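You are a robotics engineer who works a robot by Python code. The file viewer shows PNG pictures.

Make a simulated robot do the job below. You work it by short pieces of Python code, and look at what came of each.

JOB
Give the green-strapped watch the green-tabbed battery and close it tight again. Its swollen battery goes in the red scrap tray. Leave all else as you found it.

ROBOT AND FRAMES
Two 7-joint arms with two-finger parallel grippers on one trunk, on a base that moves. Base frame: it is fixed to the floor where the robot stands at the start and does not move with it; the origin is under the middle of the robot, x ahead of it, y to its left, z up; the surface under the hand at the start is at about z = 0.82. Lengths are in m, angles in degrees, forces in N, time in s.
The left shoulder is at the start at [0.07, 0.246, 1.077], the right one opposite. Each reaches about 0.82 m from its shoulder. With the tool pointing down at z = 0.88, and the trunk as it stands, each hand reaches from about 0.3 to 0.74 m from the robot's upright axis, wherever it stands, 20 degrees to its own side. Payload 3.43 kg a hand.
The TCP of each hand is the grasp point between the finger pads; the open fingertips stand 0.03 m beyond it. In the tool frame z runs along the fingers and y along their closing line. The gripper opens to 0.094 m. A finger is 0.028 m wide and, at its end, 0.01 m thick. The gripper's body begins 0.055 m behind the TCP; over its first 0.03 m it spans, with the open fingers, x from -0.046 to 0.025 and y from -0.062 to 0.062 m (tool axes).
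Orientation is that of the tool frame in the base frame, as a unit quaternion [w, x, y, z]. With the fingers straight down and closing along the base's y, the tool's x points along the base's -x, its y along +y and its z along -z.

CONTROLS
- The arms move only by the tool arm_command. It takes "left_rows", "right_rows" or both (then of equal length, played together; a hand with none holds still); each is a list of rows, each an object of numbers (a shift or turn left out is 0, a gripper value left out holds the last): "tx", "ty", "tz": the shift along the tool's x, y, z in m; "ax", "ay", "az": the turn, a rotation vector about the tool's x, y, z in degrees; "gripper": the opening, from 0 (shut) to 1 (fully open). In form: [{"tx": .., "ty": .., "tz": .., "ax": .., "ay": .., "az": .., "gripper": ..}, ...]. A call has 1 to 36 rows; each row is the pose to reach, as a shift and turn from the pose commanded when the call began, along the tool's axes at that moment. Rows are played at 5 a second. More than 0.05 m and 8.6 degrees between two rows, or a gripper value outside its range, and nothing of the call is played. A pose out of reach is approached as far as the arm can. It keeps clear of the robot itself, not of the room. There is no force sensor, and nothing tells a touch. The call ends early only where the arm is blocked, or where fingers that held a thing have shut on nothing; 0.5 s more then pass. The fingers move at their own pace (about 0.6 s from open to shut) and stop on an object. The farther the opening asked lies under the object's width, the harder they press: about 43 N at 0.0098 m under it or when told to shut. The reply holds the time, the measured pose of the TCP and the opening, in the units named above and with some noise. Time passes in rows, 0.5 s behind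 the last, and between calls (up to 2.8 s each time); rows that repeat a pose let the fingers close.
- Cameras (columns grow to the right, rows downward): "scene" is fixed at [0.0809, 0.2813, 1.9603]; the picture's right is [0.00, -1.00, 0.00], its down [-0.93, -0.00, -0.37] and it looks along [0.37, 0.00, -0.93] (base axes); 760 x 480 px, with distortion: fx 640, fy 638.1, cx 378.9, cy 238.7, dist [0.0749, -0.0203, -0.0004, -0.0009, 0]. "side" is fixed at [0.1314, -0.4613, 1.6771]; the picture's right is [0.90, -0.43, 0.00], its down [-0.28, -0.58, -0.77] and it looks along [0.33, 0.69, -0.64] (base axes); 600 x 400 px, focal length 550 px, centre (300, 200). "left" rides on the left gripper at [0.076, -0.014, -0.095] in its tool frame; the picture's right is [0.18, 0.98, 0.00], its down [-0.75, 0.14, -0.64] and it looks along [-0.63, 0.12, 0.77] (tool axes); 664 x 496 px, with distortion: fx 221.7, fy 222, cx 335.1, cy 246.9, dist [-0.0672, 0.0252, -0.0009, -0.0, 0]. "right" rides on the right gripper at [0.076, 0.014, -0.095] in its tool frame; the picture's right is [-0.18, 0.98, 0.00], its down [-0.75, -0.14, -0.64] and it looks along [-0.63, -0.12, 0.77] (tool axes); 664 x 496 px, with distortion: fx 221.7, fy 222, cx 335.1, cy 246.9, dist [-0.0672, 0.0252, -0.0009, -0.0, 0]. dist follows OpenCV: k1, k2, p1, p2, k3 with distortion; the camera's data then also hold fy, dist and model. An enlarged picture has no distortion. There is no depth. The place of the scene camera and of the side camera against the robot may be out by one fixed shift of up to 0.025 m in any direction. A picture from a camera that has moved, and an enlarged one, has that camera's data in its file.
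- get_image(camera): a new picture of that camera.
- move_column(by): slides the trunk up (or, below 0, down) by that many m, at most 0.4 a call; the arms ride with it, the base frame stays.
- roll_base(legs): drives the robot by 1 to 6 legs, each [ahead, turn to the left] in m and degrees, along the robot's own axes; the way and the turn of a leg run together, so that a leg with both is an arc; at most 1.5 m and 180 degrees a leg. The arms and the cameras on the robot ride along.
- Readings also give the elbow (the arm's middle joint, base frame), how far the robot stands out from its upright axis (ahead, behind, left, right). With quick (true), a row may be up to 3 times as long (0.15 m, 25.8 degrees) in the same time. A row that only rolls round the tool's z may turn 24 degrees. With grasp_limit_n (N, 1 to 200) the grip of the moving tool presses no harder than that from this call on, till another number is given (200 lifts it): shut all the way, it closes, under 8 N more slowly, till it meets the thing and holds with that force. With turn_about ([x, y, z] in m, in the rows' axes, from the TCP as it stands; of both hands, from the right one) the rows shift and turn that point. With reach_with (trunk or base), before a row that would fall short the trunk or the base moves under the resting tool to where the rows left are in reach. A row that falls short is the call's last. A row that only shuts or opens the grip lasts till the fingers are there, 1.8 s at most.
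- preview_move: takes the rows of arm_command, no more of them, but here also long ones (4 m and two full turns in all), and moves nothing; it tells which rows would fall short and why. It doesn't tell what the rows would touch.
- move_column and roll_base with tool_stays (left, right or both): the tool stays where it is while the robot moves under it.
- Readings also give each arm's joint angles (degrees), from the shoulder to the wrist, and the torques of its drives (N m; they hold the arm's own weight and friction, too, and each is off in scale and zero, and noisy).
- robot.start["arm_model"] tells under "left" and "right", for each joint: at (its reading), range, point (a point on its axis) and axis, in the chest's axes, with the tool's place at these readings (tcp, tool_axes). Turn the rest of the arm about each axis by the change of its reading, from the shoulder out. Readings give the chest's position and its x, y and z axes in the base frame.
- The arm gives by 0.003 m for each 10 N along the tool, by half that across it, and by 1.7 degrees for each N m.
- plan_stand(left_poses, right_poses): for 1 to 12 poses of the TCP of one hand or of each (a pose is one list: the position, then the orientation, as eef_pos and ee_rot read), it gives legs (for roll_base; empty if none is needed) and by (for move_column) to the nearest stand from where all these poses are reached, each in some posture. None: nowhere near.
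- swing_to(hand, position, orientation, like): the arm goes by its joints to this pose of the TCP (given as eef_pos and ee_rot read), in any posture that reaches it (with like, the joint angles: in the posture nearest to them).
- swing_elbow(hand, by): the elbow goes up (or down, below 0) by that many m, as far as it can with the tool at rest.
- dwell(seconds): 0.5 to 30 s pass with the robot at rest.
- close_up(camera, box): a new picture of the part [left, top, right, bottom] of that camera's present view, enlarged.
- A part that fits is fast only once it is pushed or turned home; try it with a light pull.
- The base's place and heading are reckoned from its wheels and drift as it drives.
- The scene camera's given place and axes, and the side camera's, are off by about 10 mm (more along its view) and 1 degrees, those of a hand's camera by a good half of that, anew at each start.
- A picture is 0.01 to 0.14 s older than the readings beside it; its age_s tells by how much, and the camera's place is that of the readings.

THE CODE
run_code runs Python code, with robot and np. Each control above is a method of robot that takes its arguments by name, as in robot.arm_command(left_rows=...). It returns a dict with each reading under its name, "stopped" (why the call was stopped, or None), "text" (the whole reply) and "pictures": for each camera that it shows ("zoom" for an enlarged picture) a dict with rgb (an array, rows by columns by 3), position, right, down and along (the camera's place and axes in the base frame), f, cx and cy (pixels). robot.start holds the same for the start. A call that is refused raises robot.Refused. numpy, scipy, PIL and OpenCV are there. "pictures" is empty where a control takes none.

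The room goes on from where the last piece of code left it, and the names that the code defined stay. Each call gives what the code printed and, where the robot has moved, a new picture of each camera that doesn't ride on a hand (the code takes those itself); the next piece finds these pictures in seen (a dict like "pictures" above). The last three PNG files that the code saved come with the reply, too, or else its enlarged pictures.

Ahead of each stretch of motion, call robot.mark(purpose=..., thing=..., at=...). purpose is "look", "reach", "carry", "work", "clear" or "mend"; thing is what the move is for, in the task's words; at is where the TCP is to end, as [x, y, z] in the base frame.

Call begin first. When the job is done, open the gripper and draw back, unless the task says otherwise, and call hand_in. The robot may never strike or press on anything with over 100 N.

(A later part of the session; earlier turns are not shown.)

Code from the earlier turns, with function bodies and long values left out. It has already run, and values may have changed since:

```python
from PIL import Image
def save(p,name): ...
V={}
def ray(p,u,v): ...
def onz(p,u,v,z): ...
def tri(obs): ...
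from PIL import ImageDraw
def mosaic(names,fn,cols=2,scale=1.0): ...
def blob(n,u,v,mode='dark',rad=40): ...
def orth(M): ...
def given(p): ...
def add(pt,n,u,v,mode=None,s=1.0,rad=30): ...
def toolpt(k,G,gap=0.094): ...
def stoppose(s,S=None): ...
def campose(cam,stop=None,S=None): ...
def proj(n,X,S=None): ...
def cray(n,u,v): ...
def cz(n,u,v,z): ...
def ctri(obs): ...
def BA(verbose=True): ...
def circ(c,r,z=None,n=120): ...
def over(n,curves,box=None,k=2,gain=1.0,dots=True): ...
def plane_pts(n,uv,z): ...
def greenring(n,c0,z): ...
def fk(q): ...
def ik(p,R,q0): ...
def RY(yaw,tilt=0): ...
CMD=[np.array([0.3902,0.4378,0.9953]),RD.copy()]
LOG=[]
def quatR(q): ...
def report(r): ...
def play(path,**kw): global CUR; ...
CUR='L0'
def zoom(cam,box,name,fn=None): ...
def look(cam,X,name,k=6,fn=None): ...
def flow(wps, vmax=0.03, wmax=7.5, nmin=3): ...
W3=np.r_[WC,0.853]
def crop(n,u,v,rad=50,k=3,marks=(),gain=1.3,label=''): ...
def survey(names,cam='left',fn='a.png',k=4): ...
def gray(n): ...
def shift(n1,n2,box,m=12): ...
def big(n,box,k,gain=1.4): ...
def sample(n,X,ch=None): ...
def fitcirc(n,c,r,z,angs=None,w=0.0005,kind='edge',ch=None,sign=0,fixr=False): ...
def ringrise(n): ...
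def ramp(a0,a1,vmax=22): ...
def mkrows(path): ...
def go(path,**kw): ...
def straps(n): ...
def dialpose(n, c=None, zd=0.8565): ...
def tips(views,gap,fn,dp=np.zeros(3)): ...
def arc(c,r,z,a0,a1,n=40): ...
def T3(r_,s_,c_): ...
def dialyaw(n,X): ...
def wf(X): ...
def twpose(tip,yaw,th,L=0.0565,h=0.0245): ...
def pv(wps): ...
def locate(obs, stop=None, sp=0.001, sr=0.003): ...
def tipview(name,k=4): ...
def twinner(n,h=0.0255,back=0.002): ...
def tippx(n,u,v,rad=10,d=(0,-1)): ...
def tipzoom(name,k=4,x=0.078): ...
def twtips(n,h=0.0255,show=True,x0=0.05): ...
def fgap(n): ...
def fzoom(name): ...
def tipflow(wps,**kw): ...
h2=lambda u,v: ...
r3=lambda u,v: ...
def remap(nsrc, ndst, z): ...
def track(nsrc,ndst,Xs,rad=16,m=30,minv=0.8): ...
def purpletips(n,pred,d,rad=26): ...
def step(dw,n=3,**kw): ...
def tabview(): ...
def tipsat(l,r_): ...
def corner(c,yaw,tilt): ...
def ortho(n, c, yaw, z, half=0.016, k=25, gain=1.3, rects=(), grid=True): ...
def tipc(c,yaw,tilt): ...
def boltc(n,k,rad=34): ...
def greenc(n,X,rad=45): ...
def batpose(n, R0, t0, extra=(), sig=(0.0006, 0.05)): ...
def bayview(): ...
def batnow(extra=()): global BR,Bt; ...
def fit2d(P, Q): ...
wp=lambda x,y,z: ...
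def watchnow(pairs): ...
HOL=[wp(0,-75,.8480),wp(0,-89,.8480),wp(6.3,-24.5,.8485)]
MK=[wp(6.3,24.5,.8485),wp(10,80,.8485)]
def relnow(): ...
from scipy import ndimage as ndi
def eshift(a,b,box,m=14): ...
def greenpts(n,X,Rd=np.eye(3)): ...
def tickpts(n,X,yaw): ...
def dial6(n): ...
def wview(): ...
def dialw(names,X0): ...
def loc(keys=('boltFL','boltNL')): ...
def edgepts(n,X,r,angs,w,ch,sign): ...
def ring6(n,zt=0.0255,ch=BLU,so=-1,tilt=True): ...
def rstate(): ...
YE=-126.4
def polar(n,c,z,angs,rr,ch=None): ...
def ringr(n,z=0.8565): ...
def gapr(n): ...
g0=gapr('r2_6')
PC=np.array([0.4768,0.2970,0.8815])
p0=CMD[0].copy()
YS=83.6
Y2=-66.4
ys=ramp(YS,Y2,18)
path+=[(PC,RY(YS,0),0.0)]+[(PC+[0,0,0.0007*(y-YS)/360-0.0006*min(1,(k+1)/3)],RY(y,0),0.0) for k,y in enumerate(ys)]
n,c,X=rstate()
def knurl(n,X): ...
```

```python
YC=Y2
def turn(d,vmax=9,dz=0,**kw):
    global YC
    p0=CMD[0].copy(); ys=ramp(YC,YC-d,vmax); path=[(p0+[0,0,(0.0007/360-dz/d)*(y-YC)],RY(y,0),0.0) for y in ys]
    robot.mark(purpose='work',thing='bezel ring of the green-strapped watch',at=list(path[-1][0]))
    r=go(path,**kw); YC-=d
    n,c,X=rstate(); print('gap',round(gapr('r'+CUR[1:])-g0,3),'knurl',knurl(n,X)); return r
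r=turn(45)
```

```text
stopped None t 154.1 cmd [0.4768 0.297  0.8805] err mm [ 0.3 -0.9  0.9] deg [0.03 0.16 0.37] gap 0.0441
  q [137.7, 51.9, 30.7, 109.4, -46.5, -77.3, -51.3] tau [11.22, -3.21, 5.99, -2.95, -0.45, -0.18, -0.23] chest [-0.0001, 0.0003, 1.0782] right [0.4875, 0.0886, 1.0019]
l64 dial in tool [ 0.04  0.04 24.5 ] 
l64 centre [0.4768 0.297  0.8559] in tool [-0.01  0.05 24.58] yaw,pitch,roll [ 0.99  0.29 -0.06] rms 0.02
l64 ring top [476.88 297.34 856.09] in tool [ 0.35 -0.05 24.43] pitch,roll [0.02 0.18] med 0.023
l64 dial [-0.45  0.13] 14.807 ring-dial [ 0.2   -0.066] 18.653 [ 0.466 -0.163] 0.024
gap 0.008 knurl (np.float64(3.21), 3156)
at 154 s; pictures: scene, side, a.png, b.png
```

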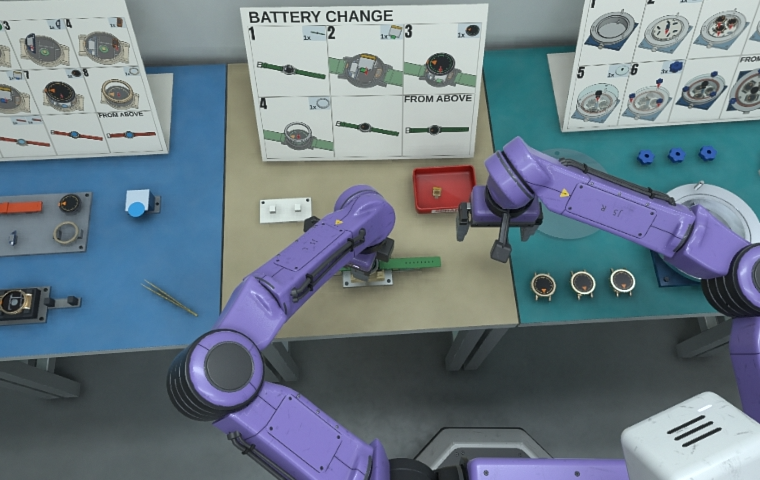

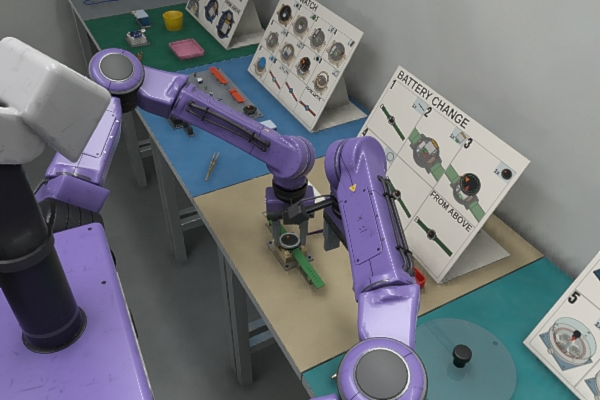

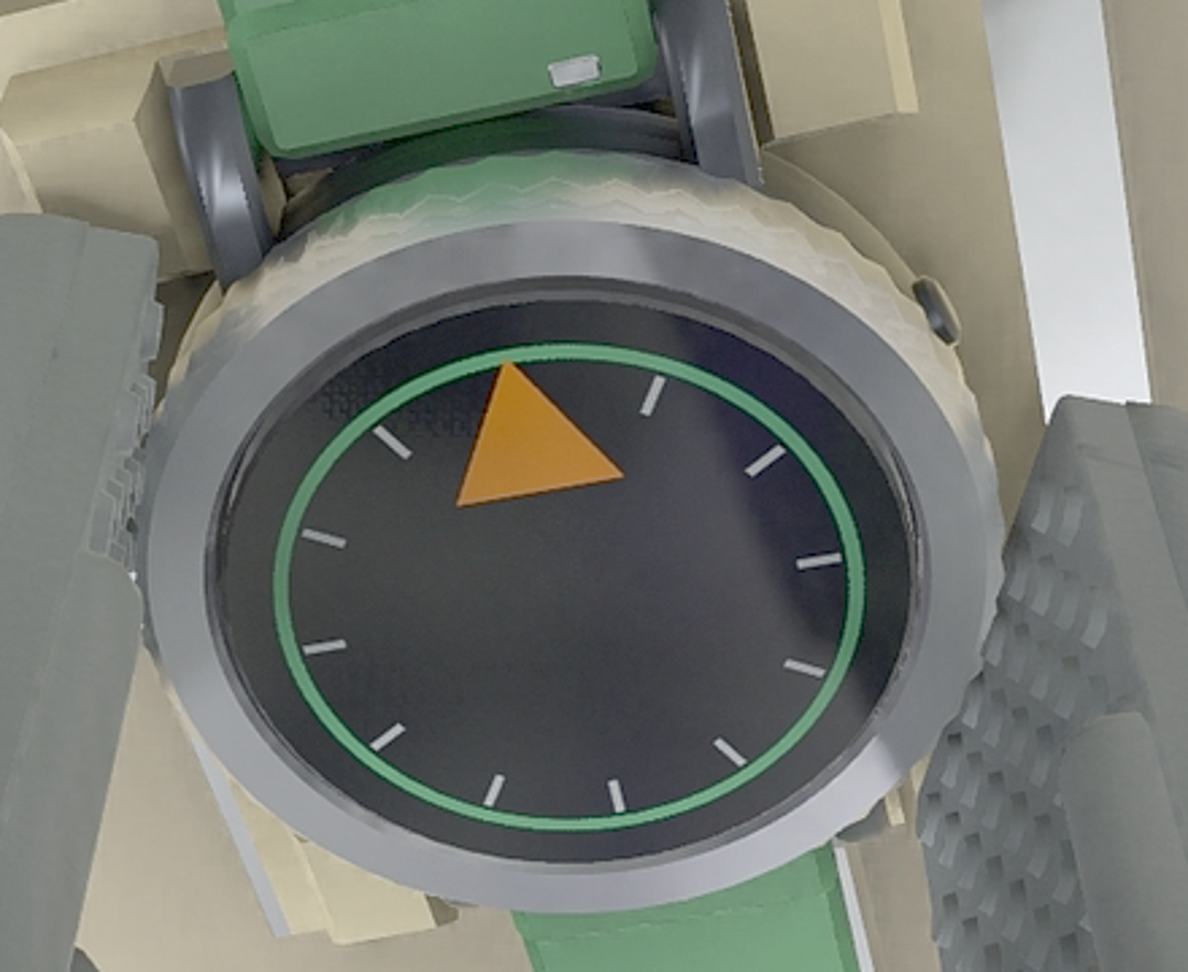

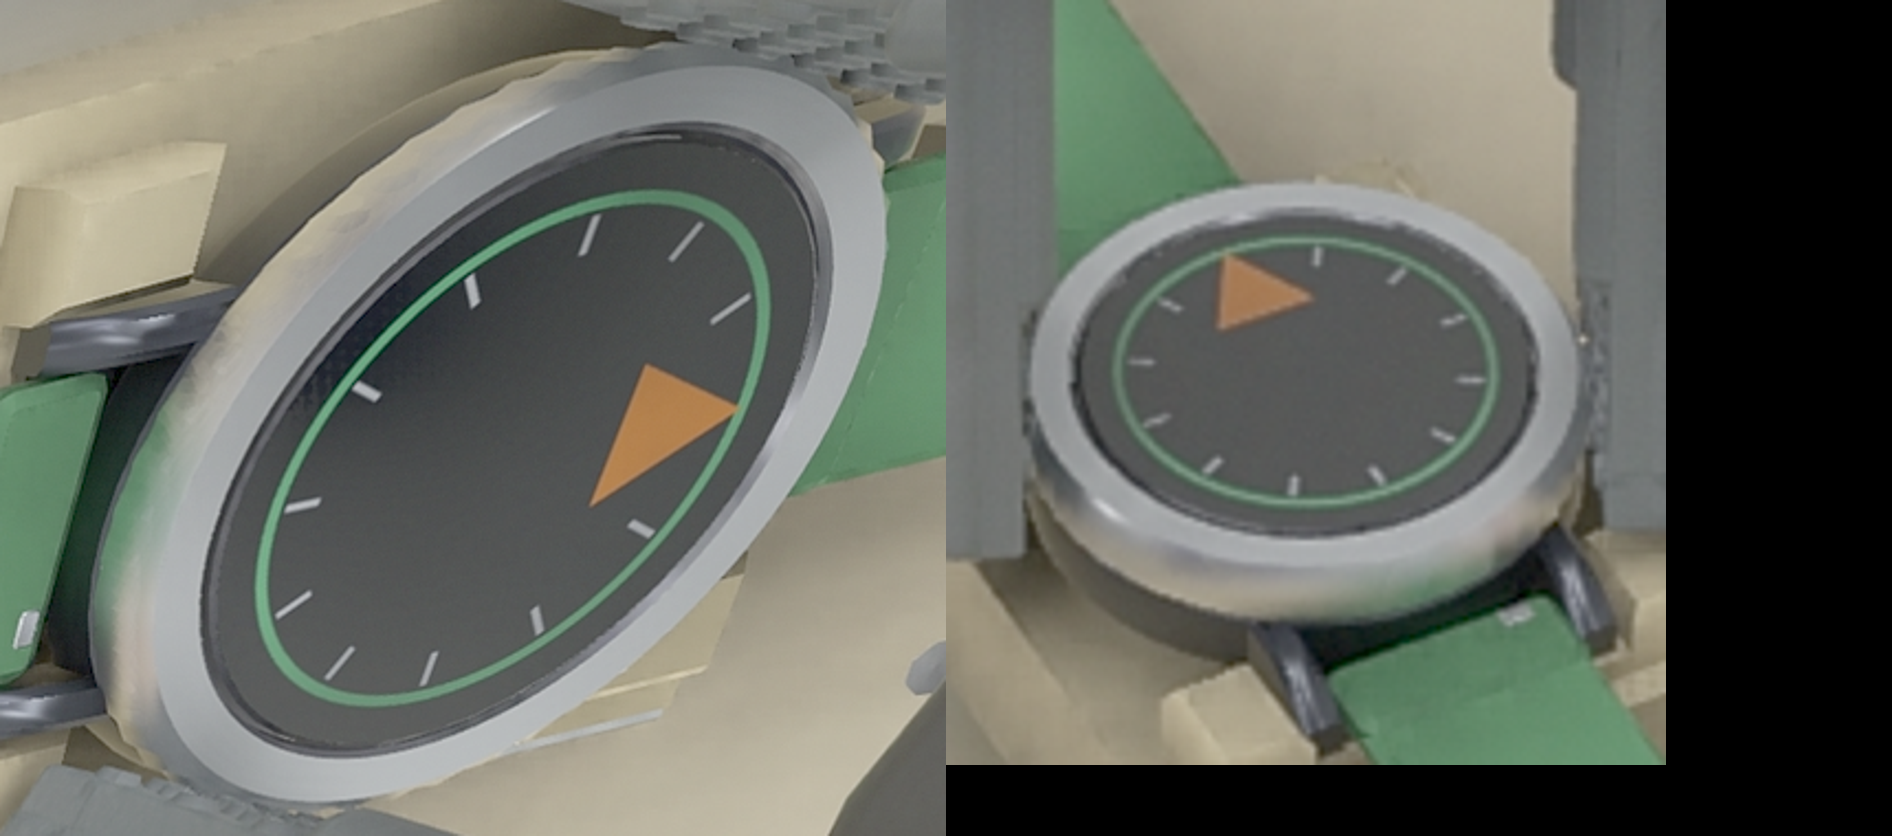

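```python
def strip(n,rel='tool'):
    import io,contextlib
    with contextlib.redirect_stdout(io.StringIO()): X=ring6(n,zt=0.0247,ch=None,so=0)
    p,R=stoppose(V[n]['stop']); a0=np.degrees(np.arctan2(R[1,0],R[0,0])) if rel=='tool' else rel
    im=np.stack([polar(n,X,X[2]-0.0046,a0+np.arange(70,-50,-0.08),np.arange(0.024,0.018,-0.00003),ch).T for ch in np.eye(3)],-1)
    im=Image.fromarray((255*(im/255)**0.7).astype('uint8')); d=ImageDraw.Draw(im); d.text((5,3),n,fill='red')
    for k in range(13): d.line([k*125,0,k*125,25],fill='red')
    return im
mosaic([strip(k) for k in ['l57','l59','l60','l62','l63','l64']],'a.png',1)
for j in range(2,6): print(j, LOG[j-1][2].get('text','')[:0], [ (k,np.round(v,2)) for k,v in LOG[j-1][2].items() if 'torque' in k and 'left' in k])
```

```text
2  [('left_joint torques', array([12.22, -0.31, -1.  , -5.12,  0.01,  0.04,  0.04]))]
3  [('left_joint torques', array([11.49, -0.37, -2.21, -5.44,  0.21,  0.03,  0.16]))]
4  [('left_joint torques', array([13.02,  0.2 , -2.37, -5.4 ,  0.02, -0.01,  0.11]))]
5  [('left_joint torques', array([12.08, -0.41, -2.32, -5.54,  0.24,  0.12,  0.19]))]
at 154 s; pictures: a.png
```

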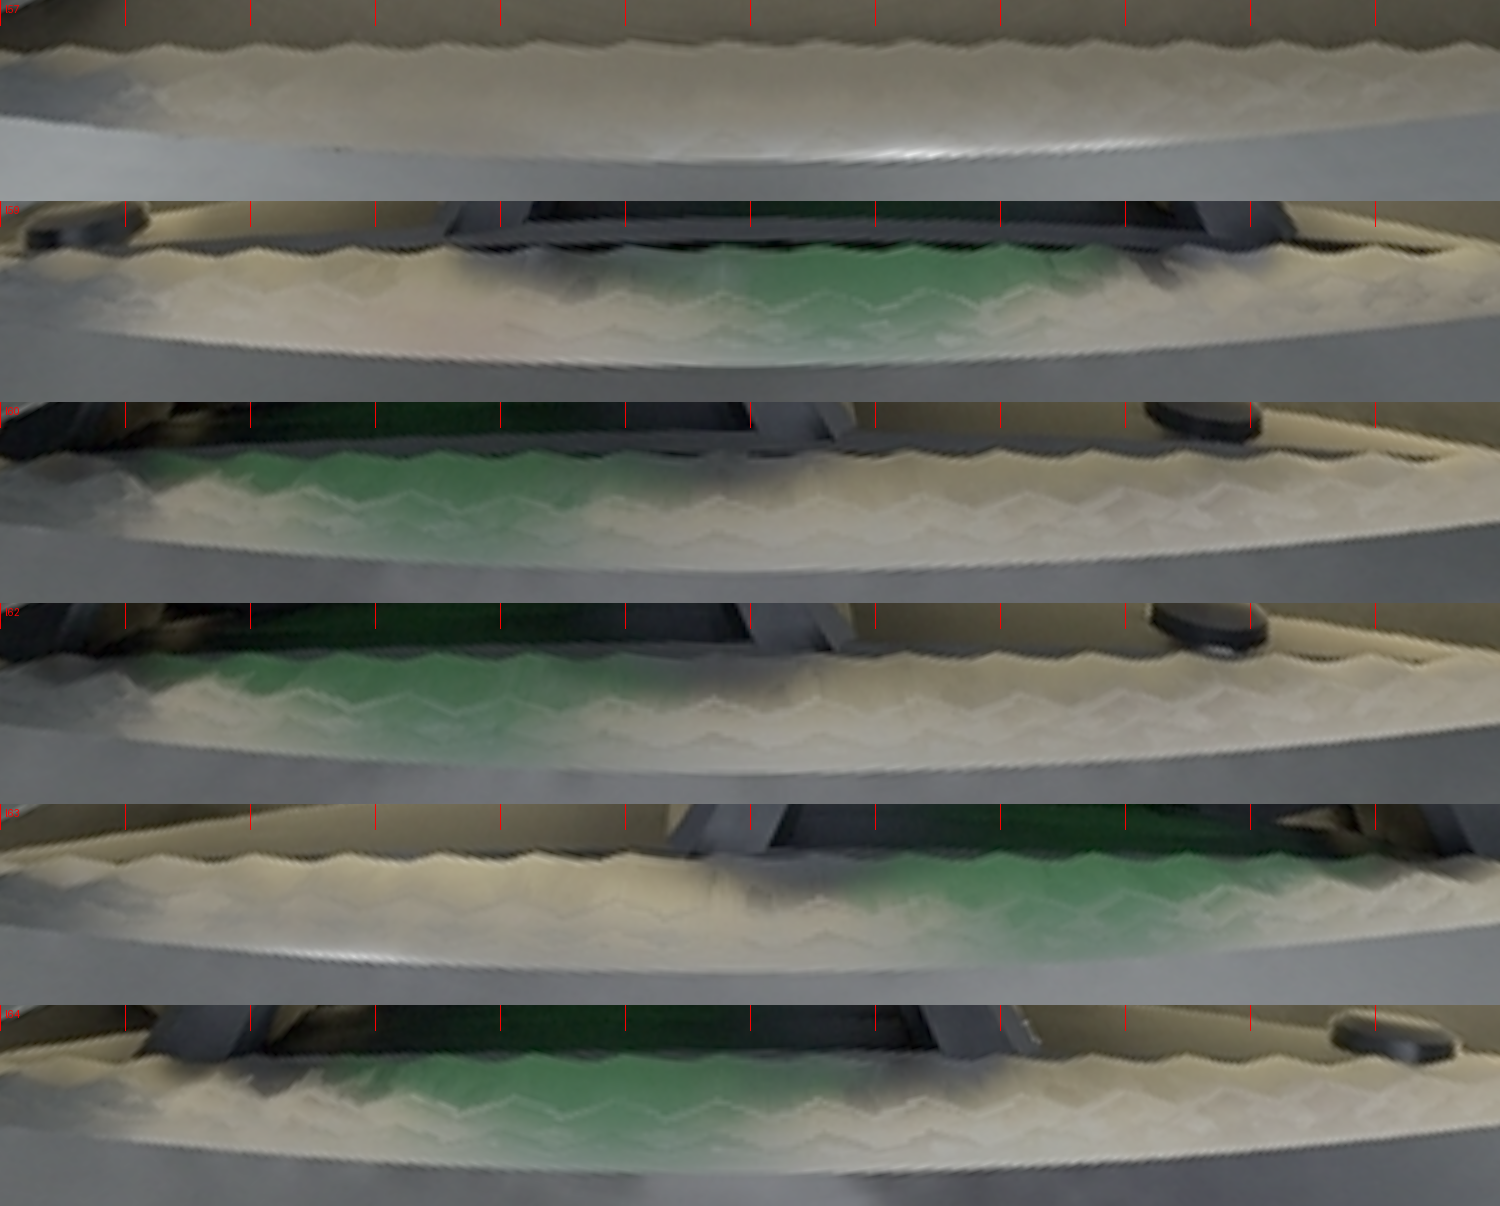

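```python
r=turn(11,vmax=4.5)
mosaic([strip(k) for k in ['l63','l64','l65']],'c.png',1)
```

```text
stopped None t 155.2 cmd [0.4768 0.297  0.8805] err mm [-0.1 -1.6  0.8] deg [0.05 0.16 0.81] gap 0.0444
  q [136.6, 52.8, 32.3, 109.4, -47.0, -78.6, -60.8] tau [11.76, -3.69, 6.13, -2.34, -0.47, -0.11, -0.44] chest [-0.0003, 0.0003, 1.0782] right [0.4874, 0.0887, 1.0019]
l65 dial in tool [ 0.85 -0.02 24.42] 
l65 centre [0.4772 0.2977 0.856 ] in tool [ 0.77 -0.   24.53] yaw,pitch,roll [ 0.37  0.22 -0.08] rms 0.019
l65 ring top [477.31 298.14 856.34] in tool [ 1.23 -0.18 24.16] pitch,roll [0.22 0.33] med 0.029
l65 dial [0.31 0.07] 14.818 ring-dial [ 0.22  -0.102] 18.637 [ 0.47  -0.208] 0.02
gap -0.001 knurl (np.float64(2.29), 3863)
at 155 s; pictures: scene, side, a.png, b.png, c.png
```

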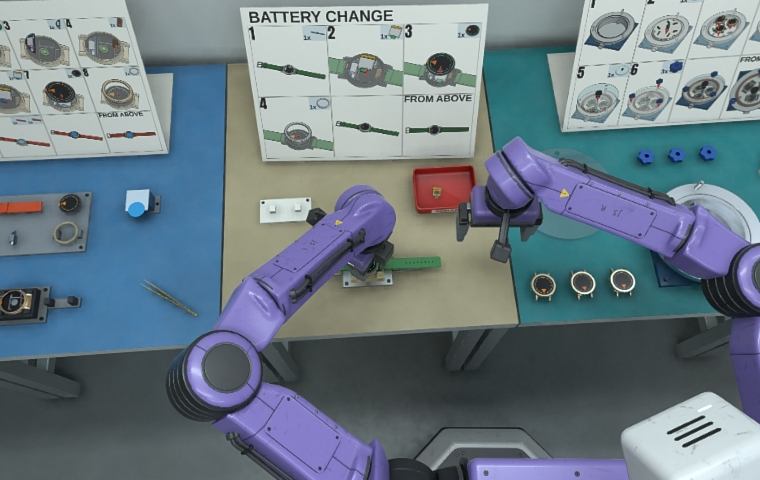

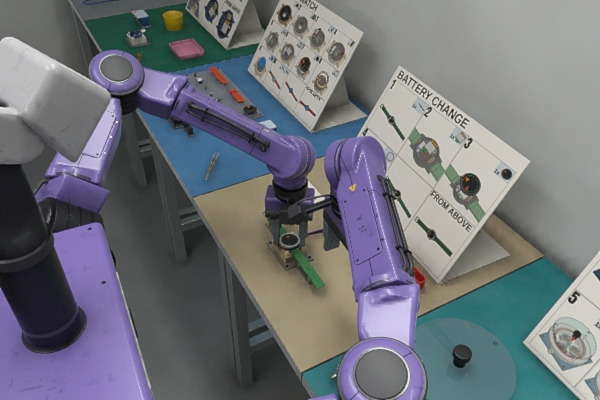

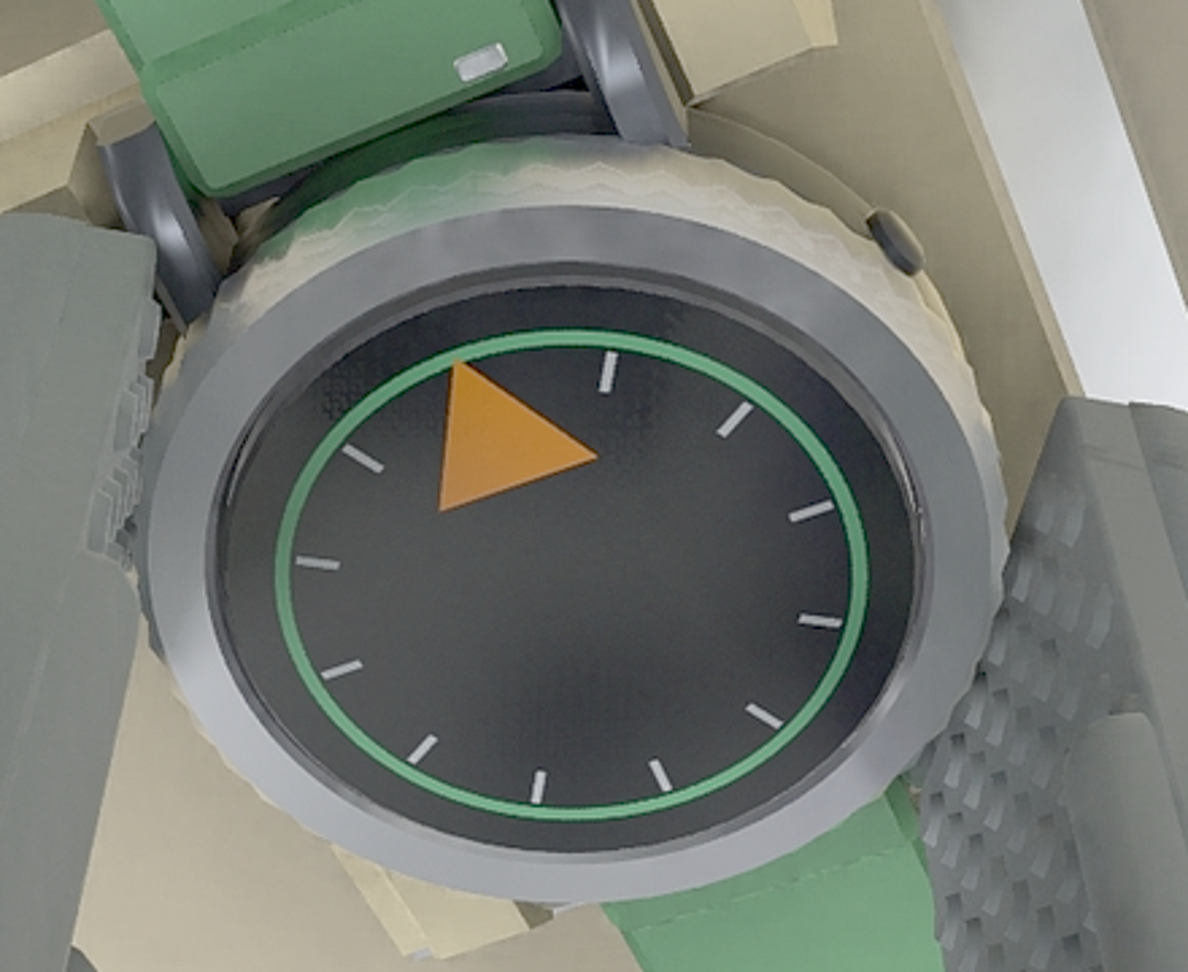

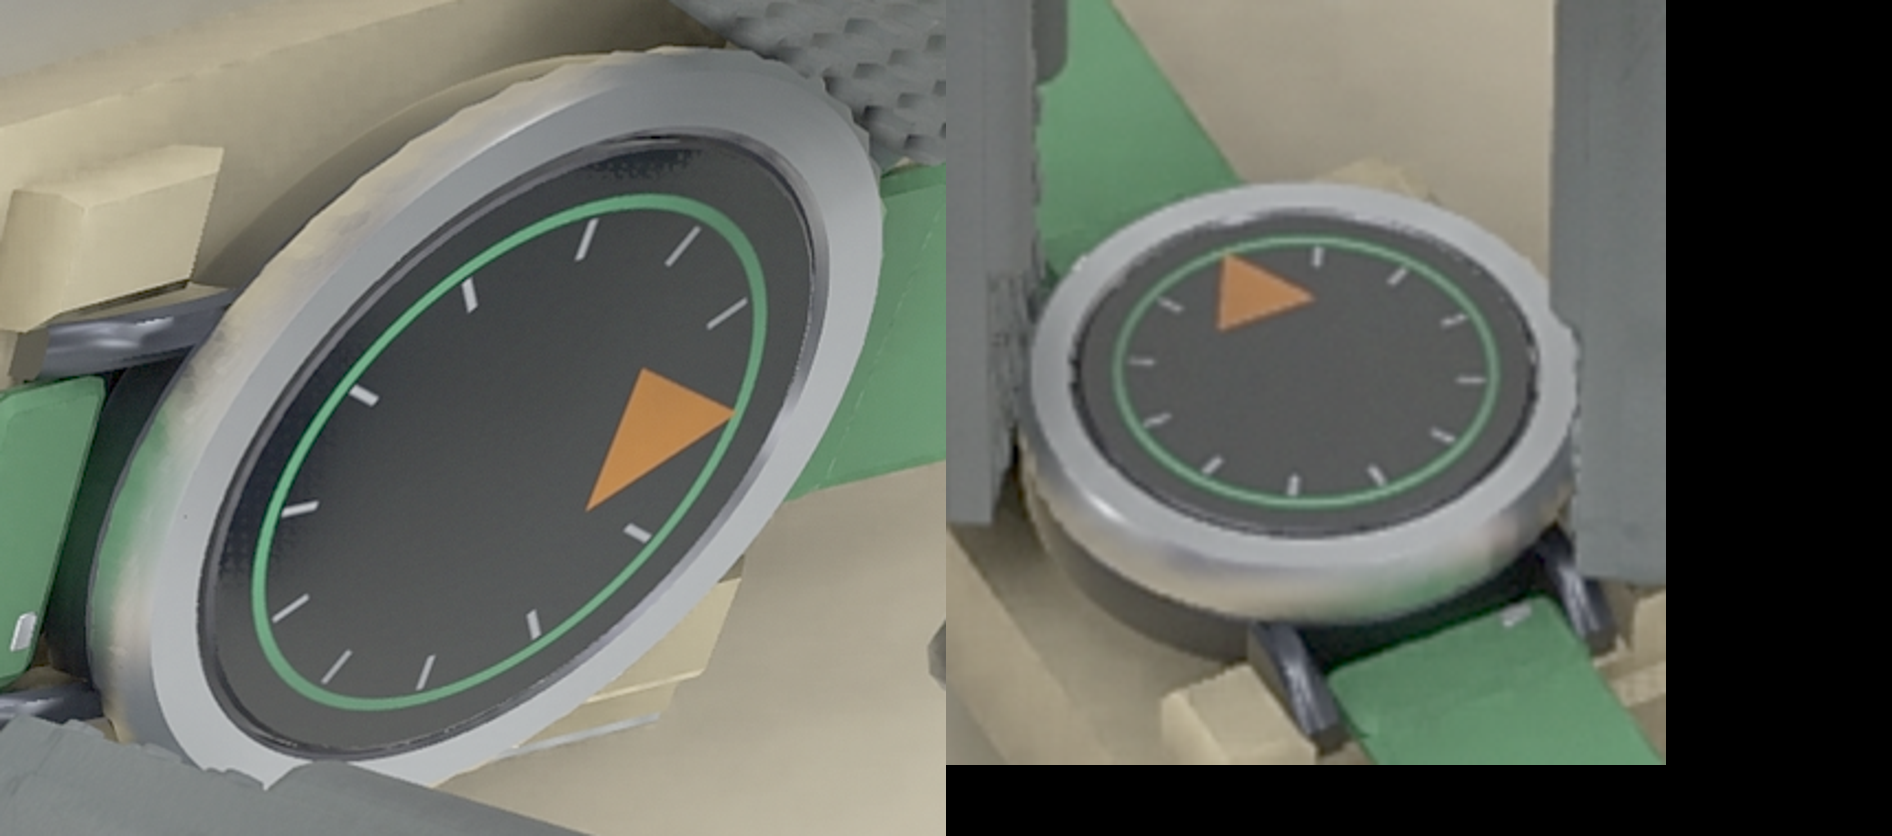

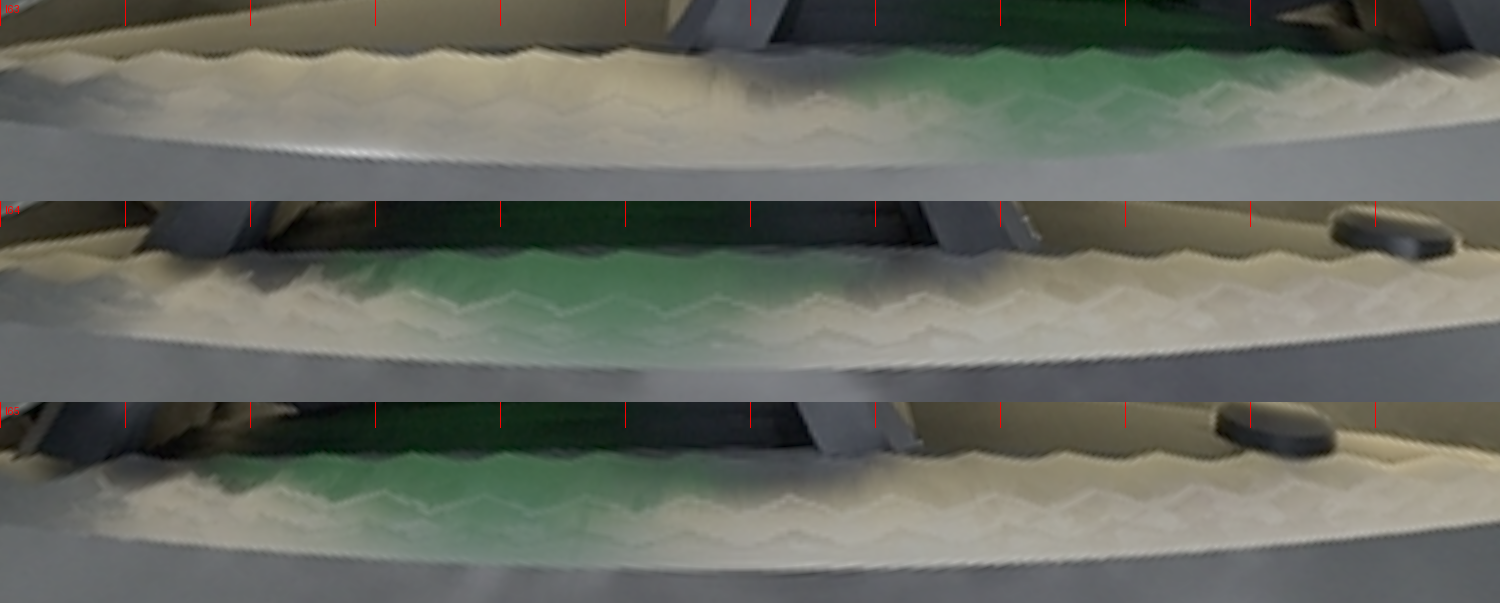

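```python
r=turn(5,vmax=2.6,grasp_limit_n=40)
mosaic([strip(k,rel=55.0) for k in ['l2_6','l63','l64','l65','l66']],'c.png',1)
mosaic([big(k,(330,45,560,150),4,1.3) for k in ['r64','r65','r66']],'b.png',1)
```

```text
stopped None t 156.3 cmd [0.4768 0.297  0.8805] err mm [ 0.  -0.8  0.8] deg [ 0.1  -0.46  1.15] gap 0.0443
  q [136.4, 53.7, 32.8, 109.8, -48.0, -78.8, -65.2] tau [10.83, -3.54, 6.42, -1.94, -0.42, -0.17, -0.55] chest [-0.0002, 0.0004, 1.0782] right [0.4875, 0.0887, 1.0019]
l66 dial in tool [ 0.13  0.06 24.3 ] 
l66 centre [0.4769 0.2969 0.856 ] in tool [-0.02  0.09 24.53] yaw,pitch,roll [ 0.06  0.33 -0.19] rms 0.02
l66 ring top [476.94 297.25 856.05] in tool [ 0.28 -0.04 24.44] pitch,roll [ 0.23 -0.04] med 0.027
l66 dial [-0.5   0.17] 14.834 ring-dial [ 0.239 -0.104] 18.651 [ 0.474 -0.262] 0.022
gap 0.009 knurl (np.float64(-3.82), 3739)
at 156 s; pictures: scene, side, a.png, c.png, b.png
```

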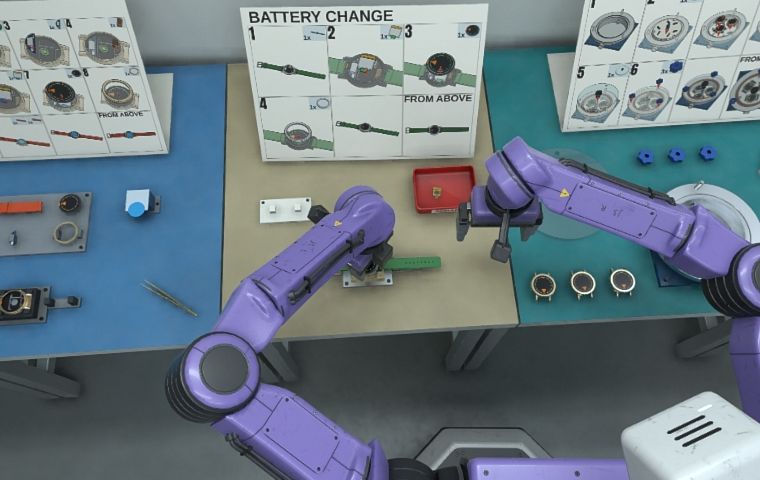

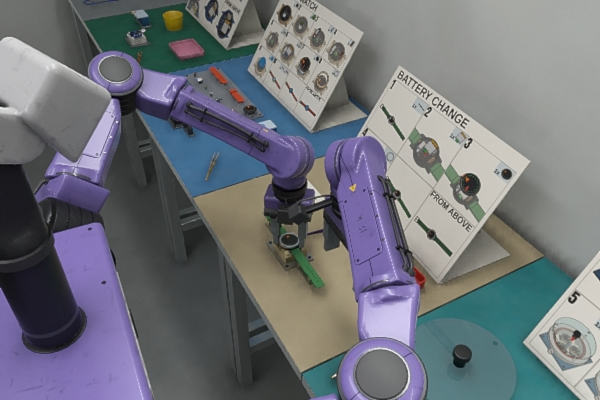

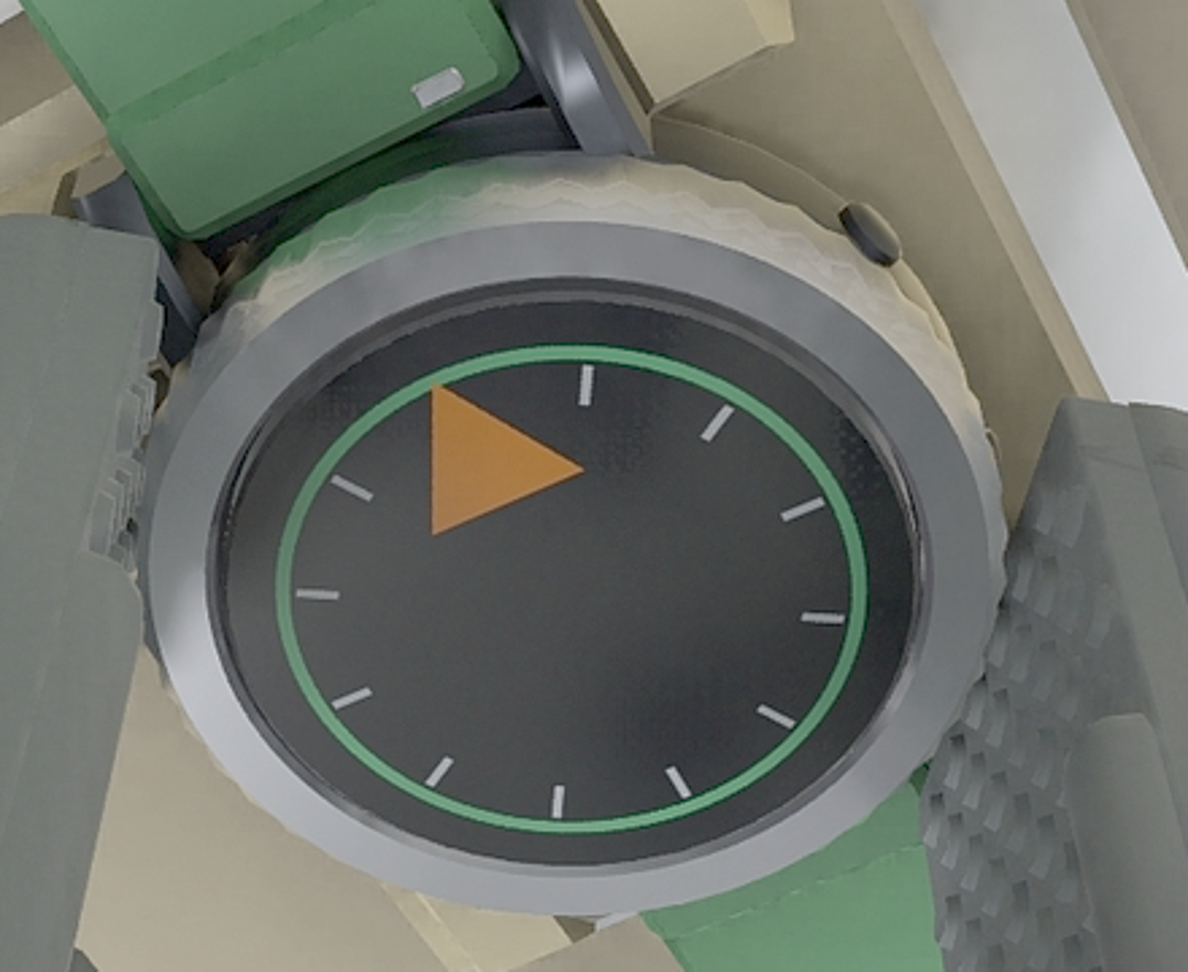

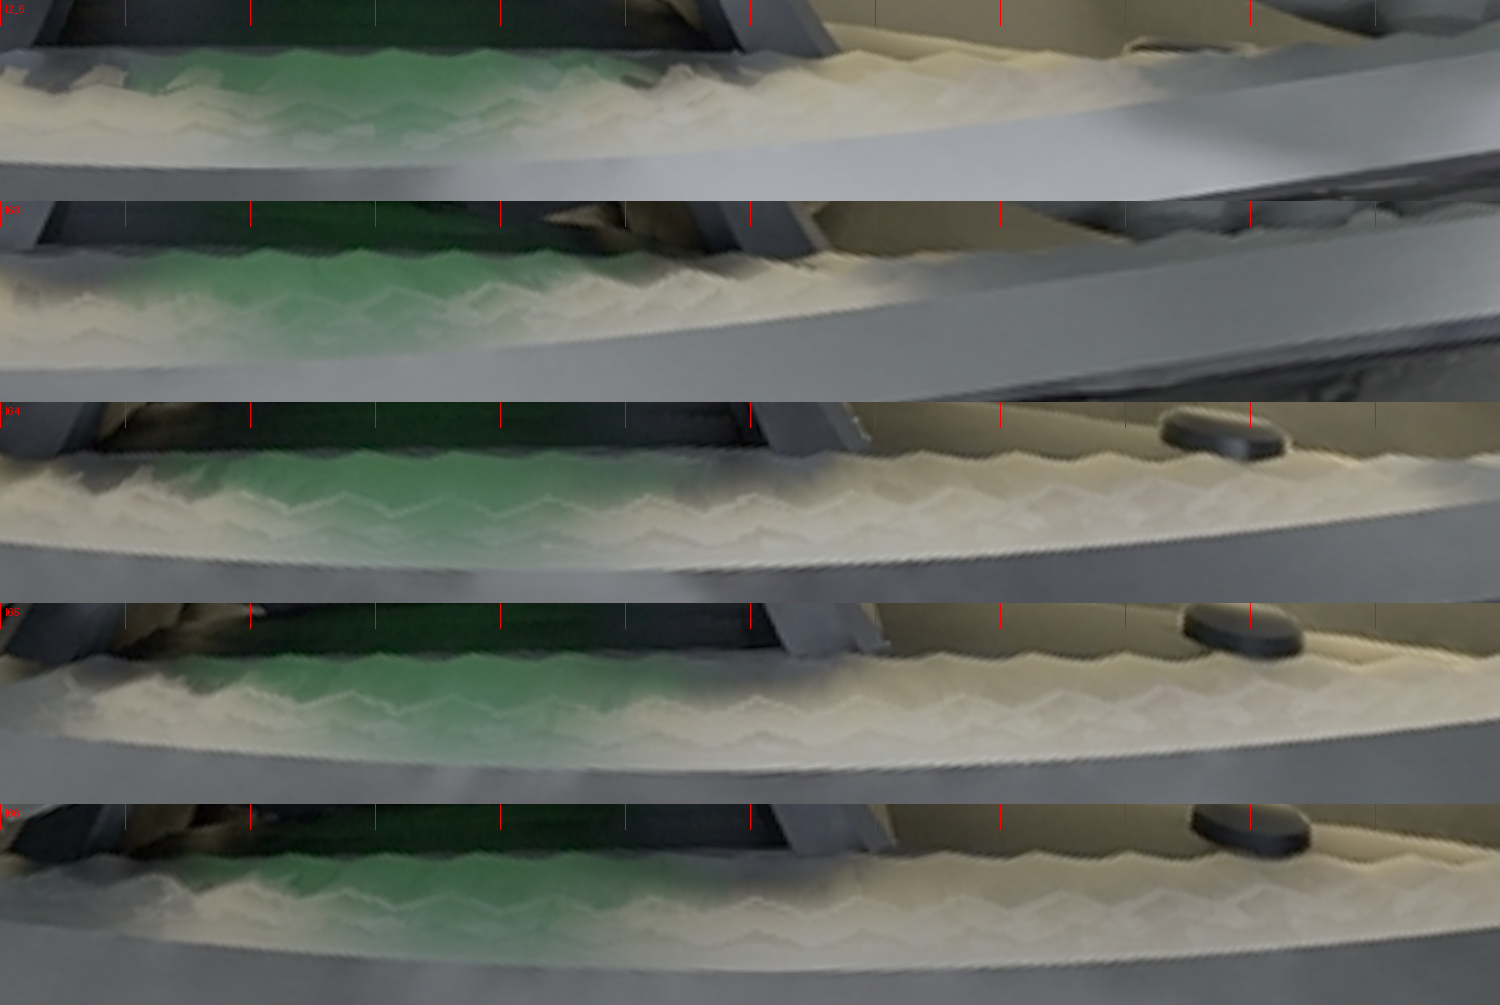

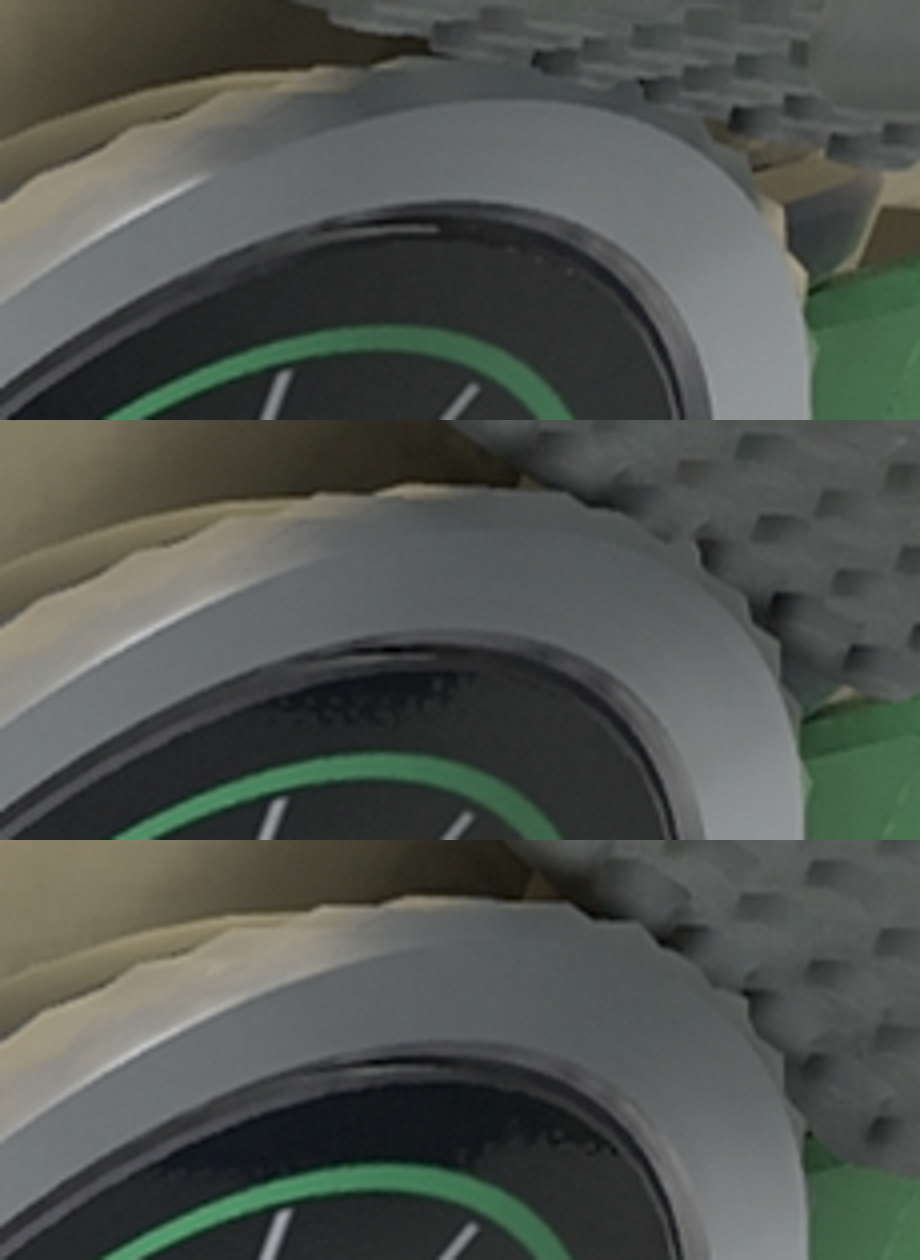

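```python
p0=CMD[0].copy()
path=[(p0+[0,0,dz],RY(YC+dy,0),0.0) for dz,dy in [(0.0003,1.0),(0.0013,1.6),(0.0023,1.7),(0.0026,1.7)]]
robot.mark(purpose='work',thing='bezel ring of the green-strapped watch',at=list(path[-1][0]))
r=go(path); YC+=1.7
n=wview(); i=CUR[1:]
dial6(n,0.8585); ring6(n,zt=0.0245,ch=None,so=0)
print('strap mark shift px',shift('r66','r'+i,(125,305,165,345),16),'dial tick',shift('r66','r'+i,(385,200,470,275),16))
mosaic([big(k,(100,40,560,420),1.8,1.6) for k in ['r66','r'+i]],'b.png')
```

```text
stopped None t 157.3 cmd [0.4768 0.297  0.8831] err mm [-0.1  0.9  0.9] deg [ 0.25  0.26 -0.14] gap 0.0441
  q [136.5, 53.1, 32.8, 109.3, -47.0, -79.3, -64.8] tau [12.3, -4.01, 6.37, -2.56, 0.07, 0.0, 0.13] chest [-0.0, 0.0005, 1.0782] right [0.4877, 0.0887, 1.0018]
l67 dial in tool [-0.    0.05 24.34] 
l67 centre [0.4768 0.2969 0.8586] in tool [-0.11  0.08 24.51] yaw,pitch,roll [ 1.88  0.32 -0.13] rms 0.021
l67 ring top [476.86 297.21 858.71] in tool [ 0.21 -0.07 24.38] pitch,roll [0.29 0.08] med 0.026
strap mark shift px (array([4.4, 4.2]), 0.99) dial tick (array([7.8, 2. ]), 1.0)
at 157 s; pictures: scene, side, a.png, b.png
```

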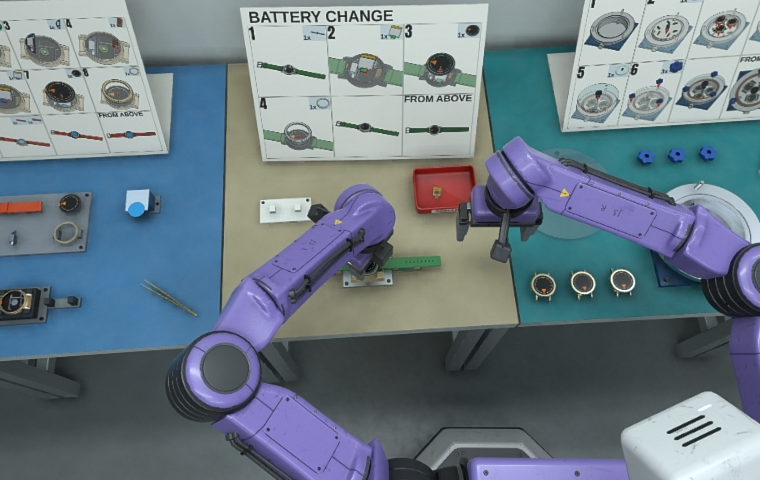

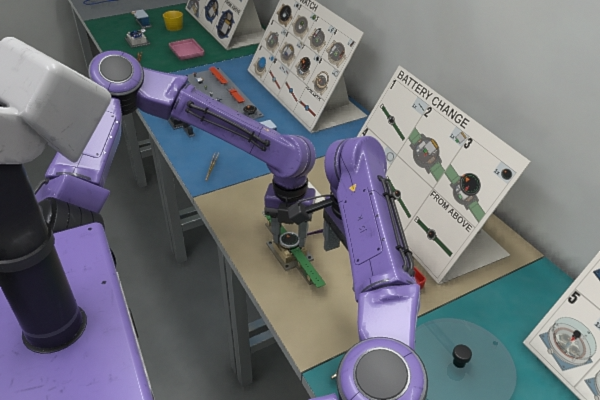

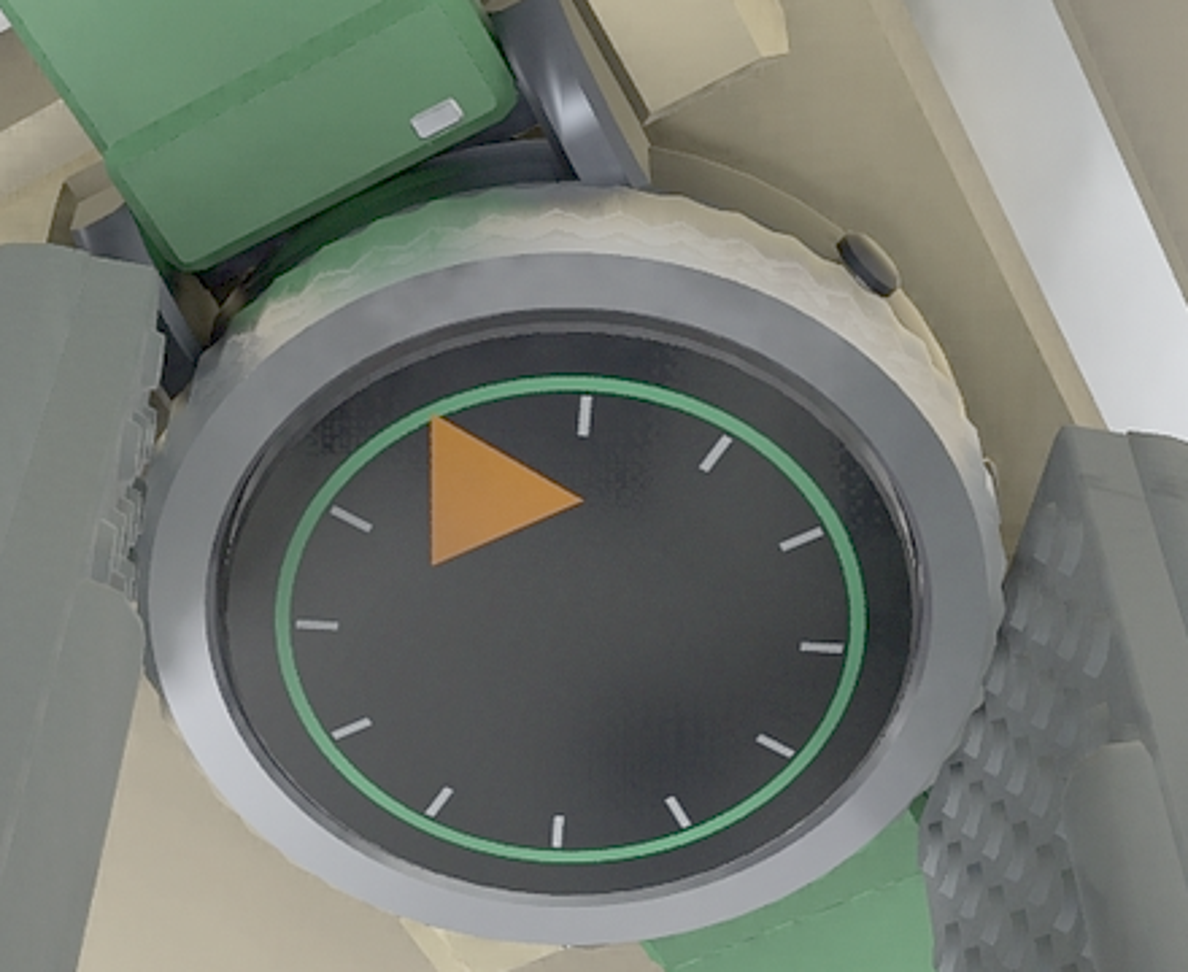

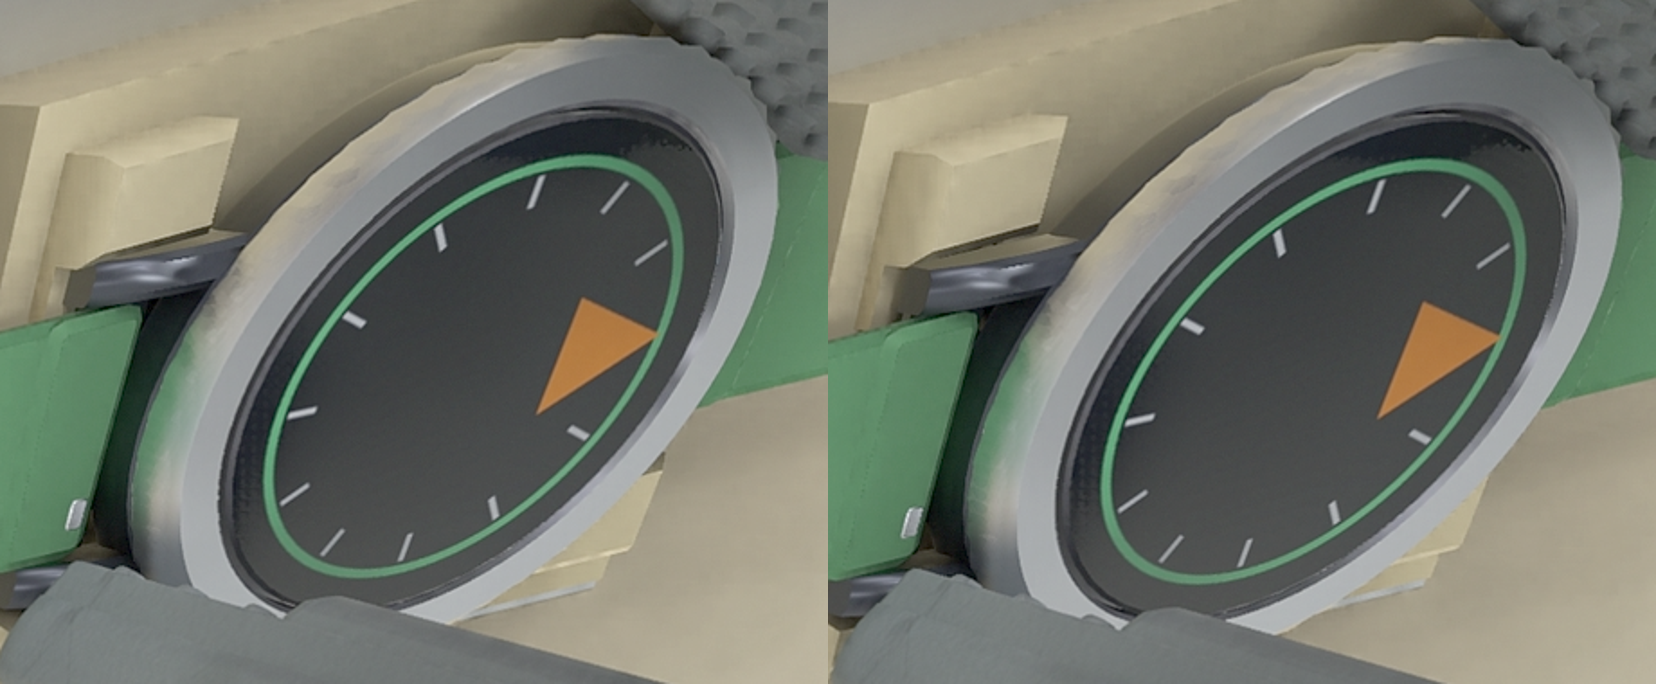

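```python
p0=CMD[0].copy(); pd=p0-[0,0,0.0023]
robot.mark(purpose='carry',thing='green-strapped watch',at=list(pd))
r=go([(p0-[0,0,dz],CMD[1],0.0) for dz in (0.0007,0.0018,0.0023)])
path=[(pd,CMD[1],0.056)]+flow([[pd[0],pd[1],pd[2],YC,0,0.056],[pd[0],pd[1]+0.003,0.915,YC,0,0.07],[0.47,0.43,1.0,YC,0,0.094]],vmax=0.028)
robot.mark(purpose='clear',thing='green-strapped watch',at=list(path[-1][0]))
r=go(path,grasp_limit_n=40)
i=CUR[1:]; look('scene',W3,'c%sw'%i,6); look('right',W3,'r%sw'%i,6); look('side',W3,'s%sw'%i,6)
DC=dialw(['c%sw'%i,'r%sw'%i,'s%sw'%i],np.array([0.4769,0.2970,0.8565])); print('gap',round(gapr('r%sw'%i)-g0,3),'dial yaw',dialyaw('c%sw'%i,DC))
watchnow([('c34w','c%sw'%i,HOL+MK)])
A=robot.start['pictures']['scene']['rgb']; B=robot.get_image(camera='scene')['pictures']['scene']['rgb']
A2=robot.start['pictures']['side']['rgb']; B2=robot.get_image(camera='side')['pictures']['side']['rgb']
mosaic([Image.fromarray(np.asarray(x,'uint8')) for x in (A,B,A2,B2)],'a.png',2)
zoom('scene',[290,150,490,300],'cfin')
mosaic(['c%sw'%i,'r%sw'%i,'s%sw'%i,'cfin'],'b.png',2)
```

```text
stopped None t 158.1 cmd [0.4768 0.297  0.8808] err mm [ 1.3 -0.9 -0.8] deg [ 0.15  0.21 -0.04] gap 0.0441
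  q [136.4, 53.2, 32.7, 109.4, -47.2, -79.0, -64.8] tau [11.54, -3.76, 6.62, -3.09, 0.11, 0.0, 0.05] chest [0.0001, 0.0004, 1.0782] right [0.4877, 0.0887, 1.0017]
stopped None t 161.2 cmd [0.47 0.43 1.  ] err mm [ 0.1 -0.1 -0.5] deg [-0.2  -0.1  -0.14] gap 0.0926
  q [156.7, 67.5, 27.9, 98.3, -34.1, -108.9, -72.7] tau [10.06, -6.84, 6.3, -2.42, -0.07, -0.02, 0.12] chest [-0.0, 0.0005, 1.0783] right [0.4876, 0.0887, 1.0018]
['c69w', 'r69w', 's69w'] dial mm [476.79 296.96 856.6 ] pitch,roll [-0.09 -0.16] med 0.023
gap -0.012 dial yaw 1.86806470180832
res mm [-0.02  0.    0.02 -0.01  0.    0.01]
watch [0.4768 0.2971 0.    ] 3.11
at 161 s; pictures: scene, side, a.png, b.png
```

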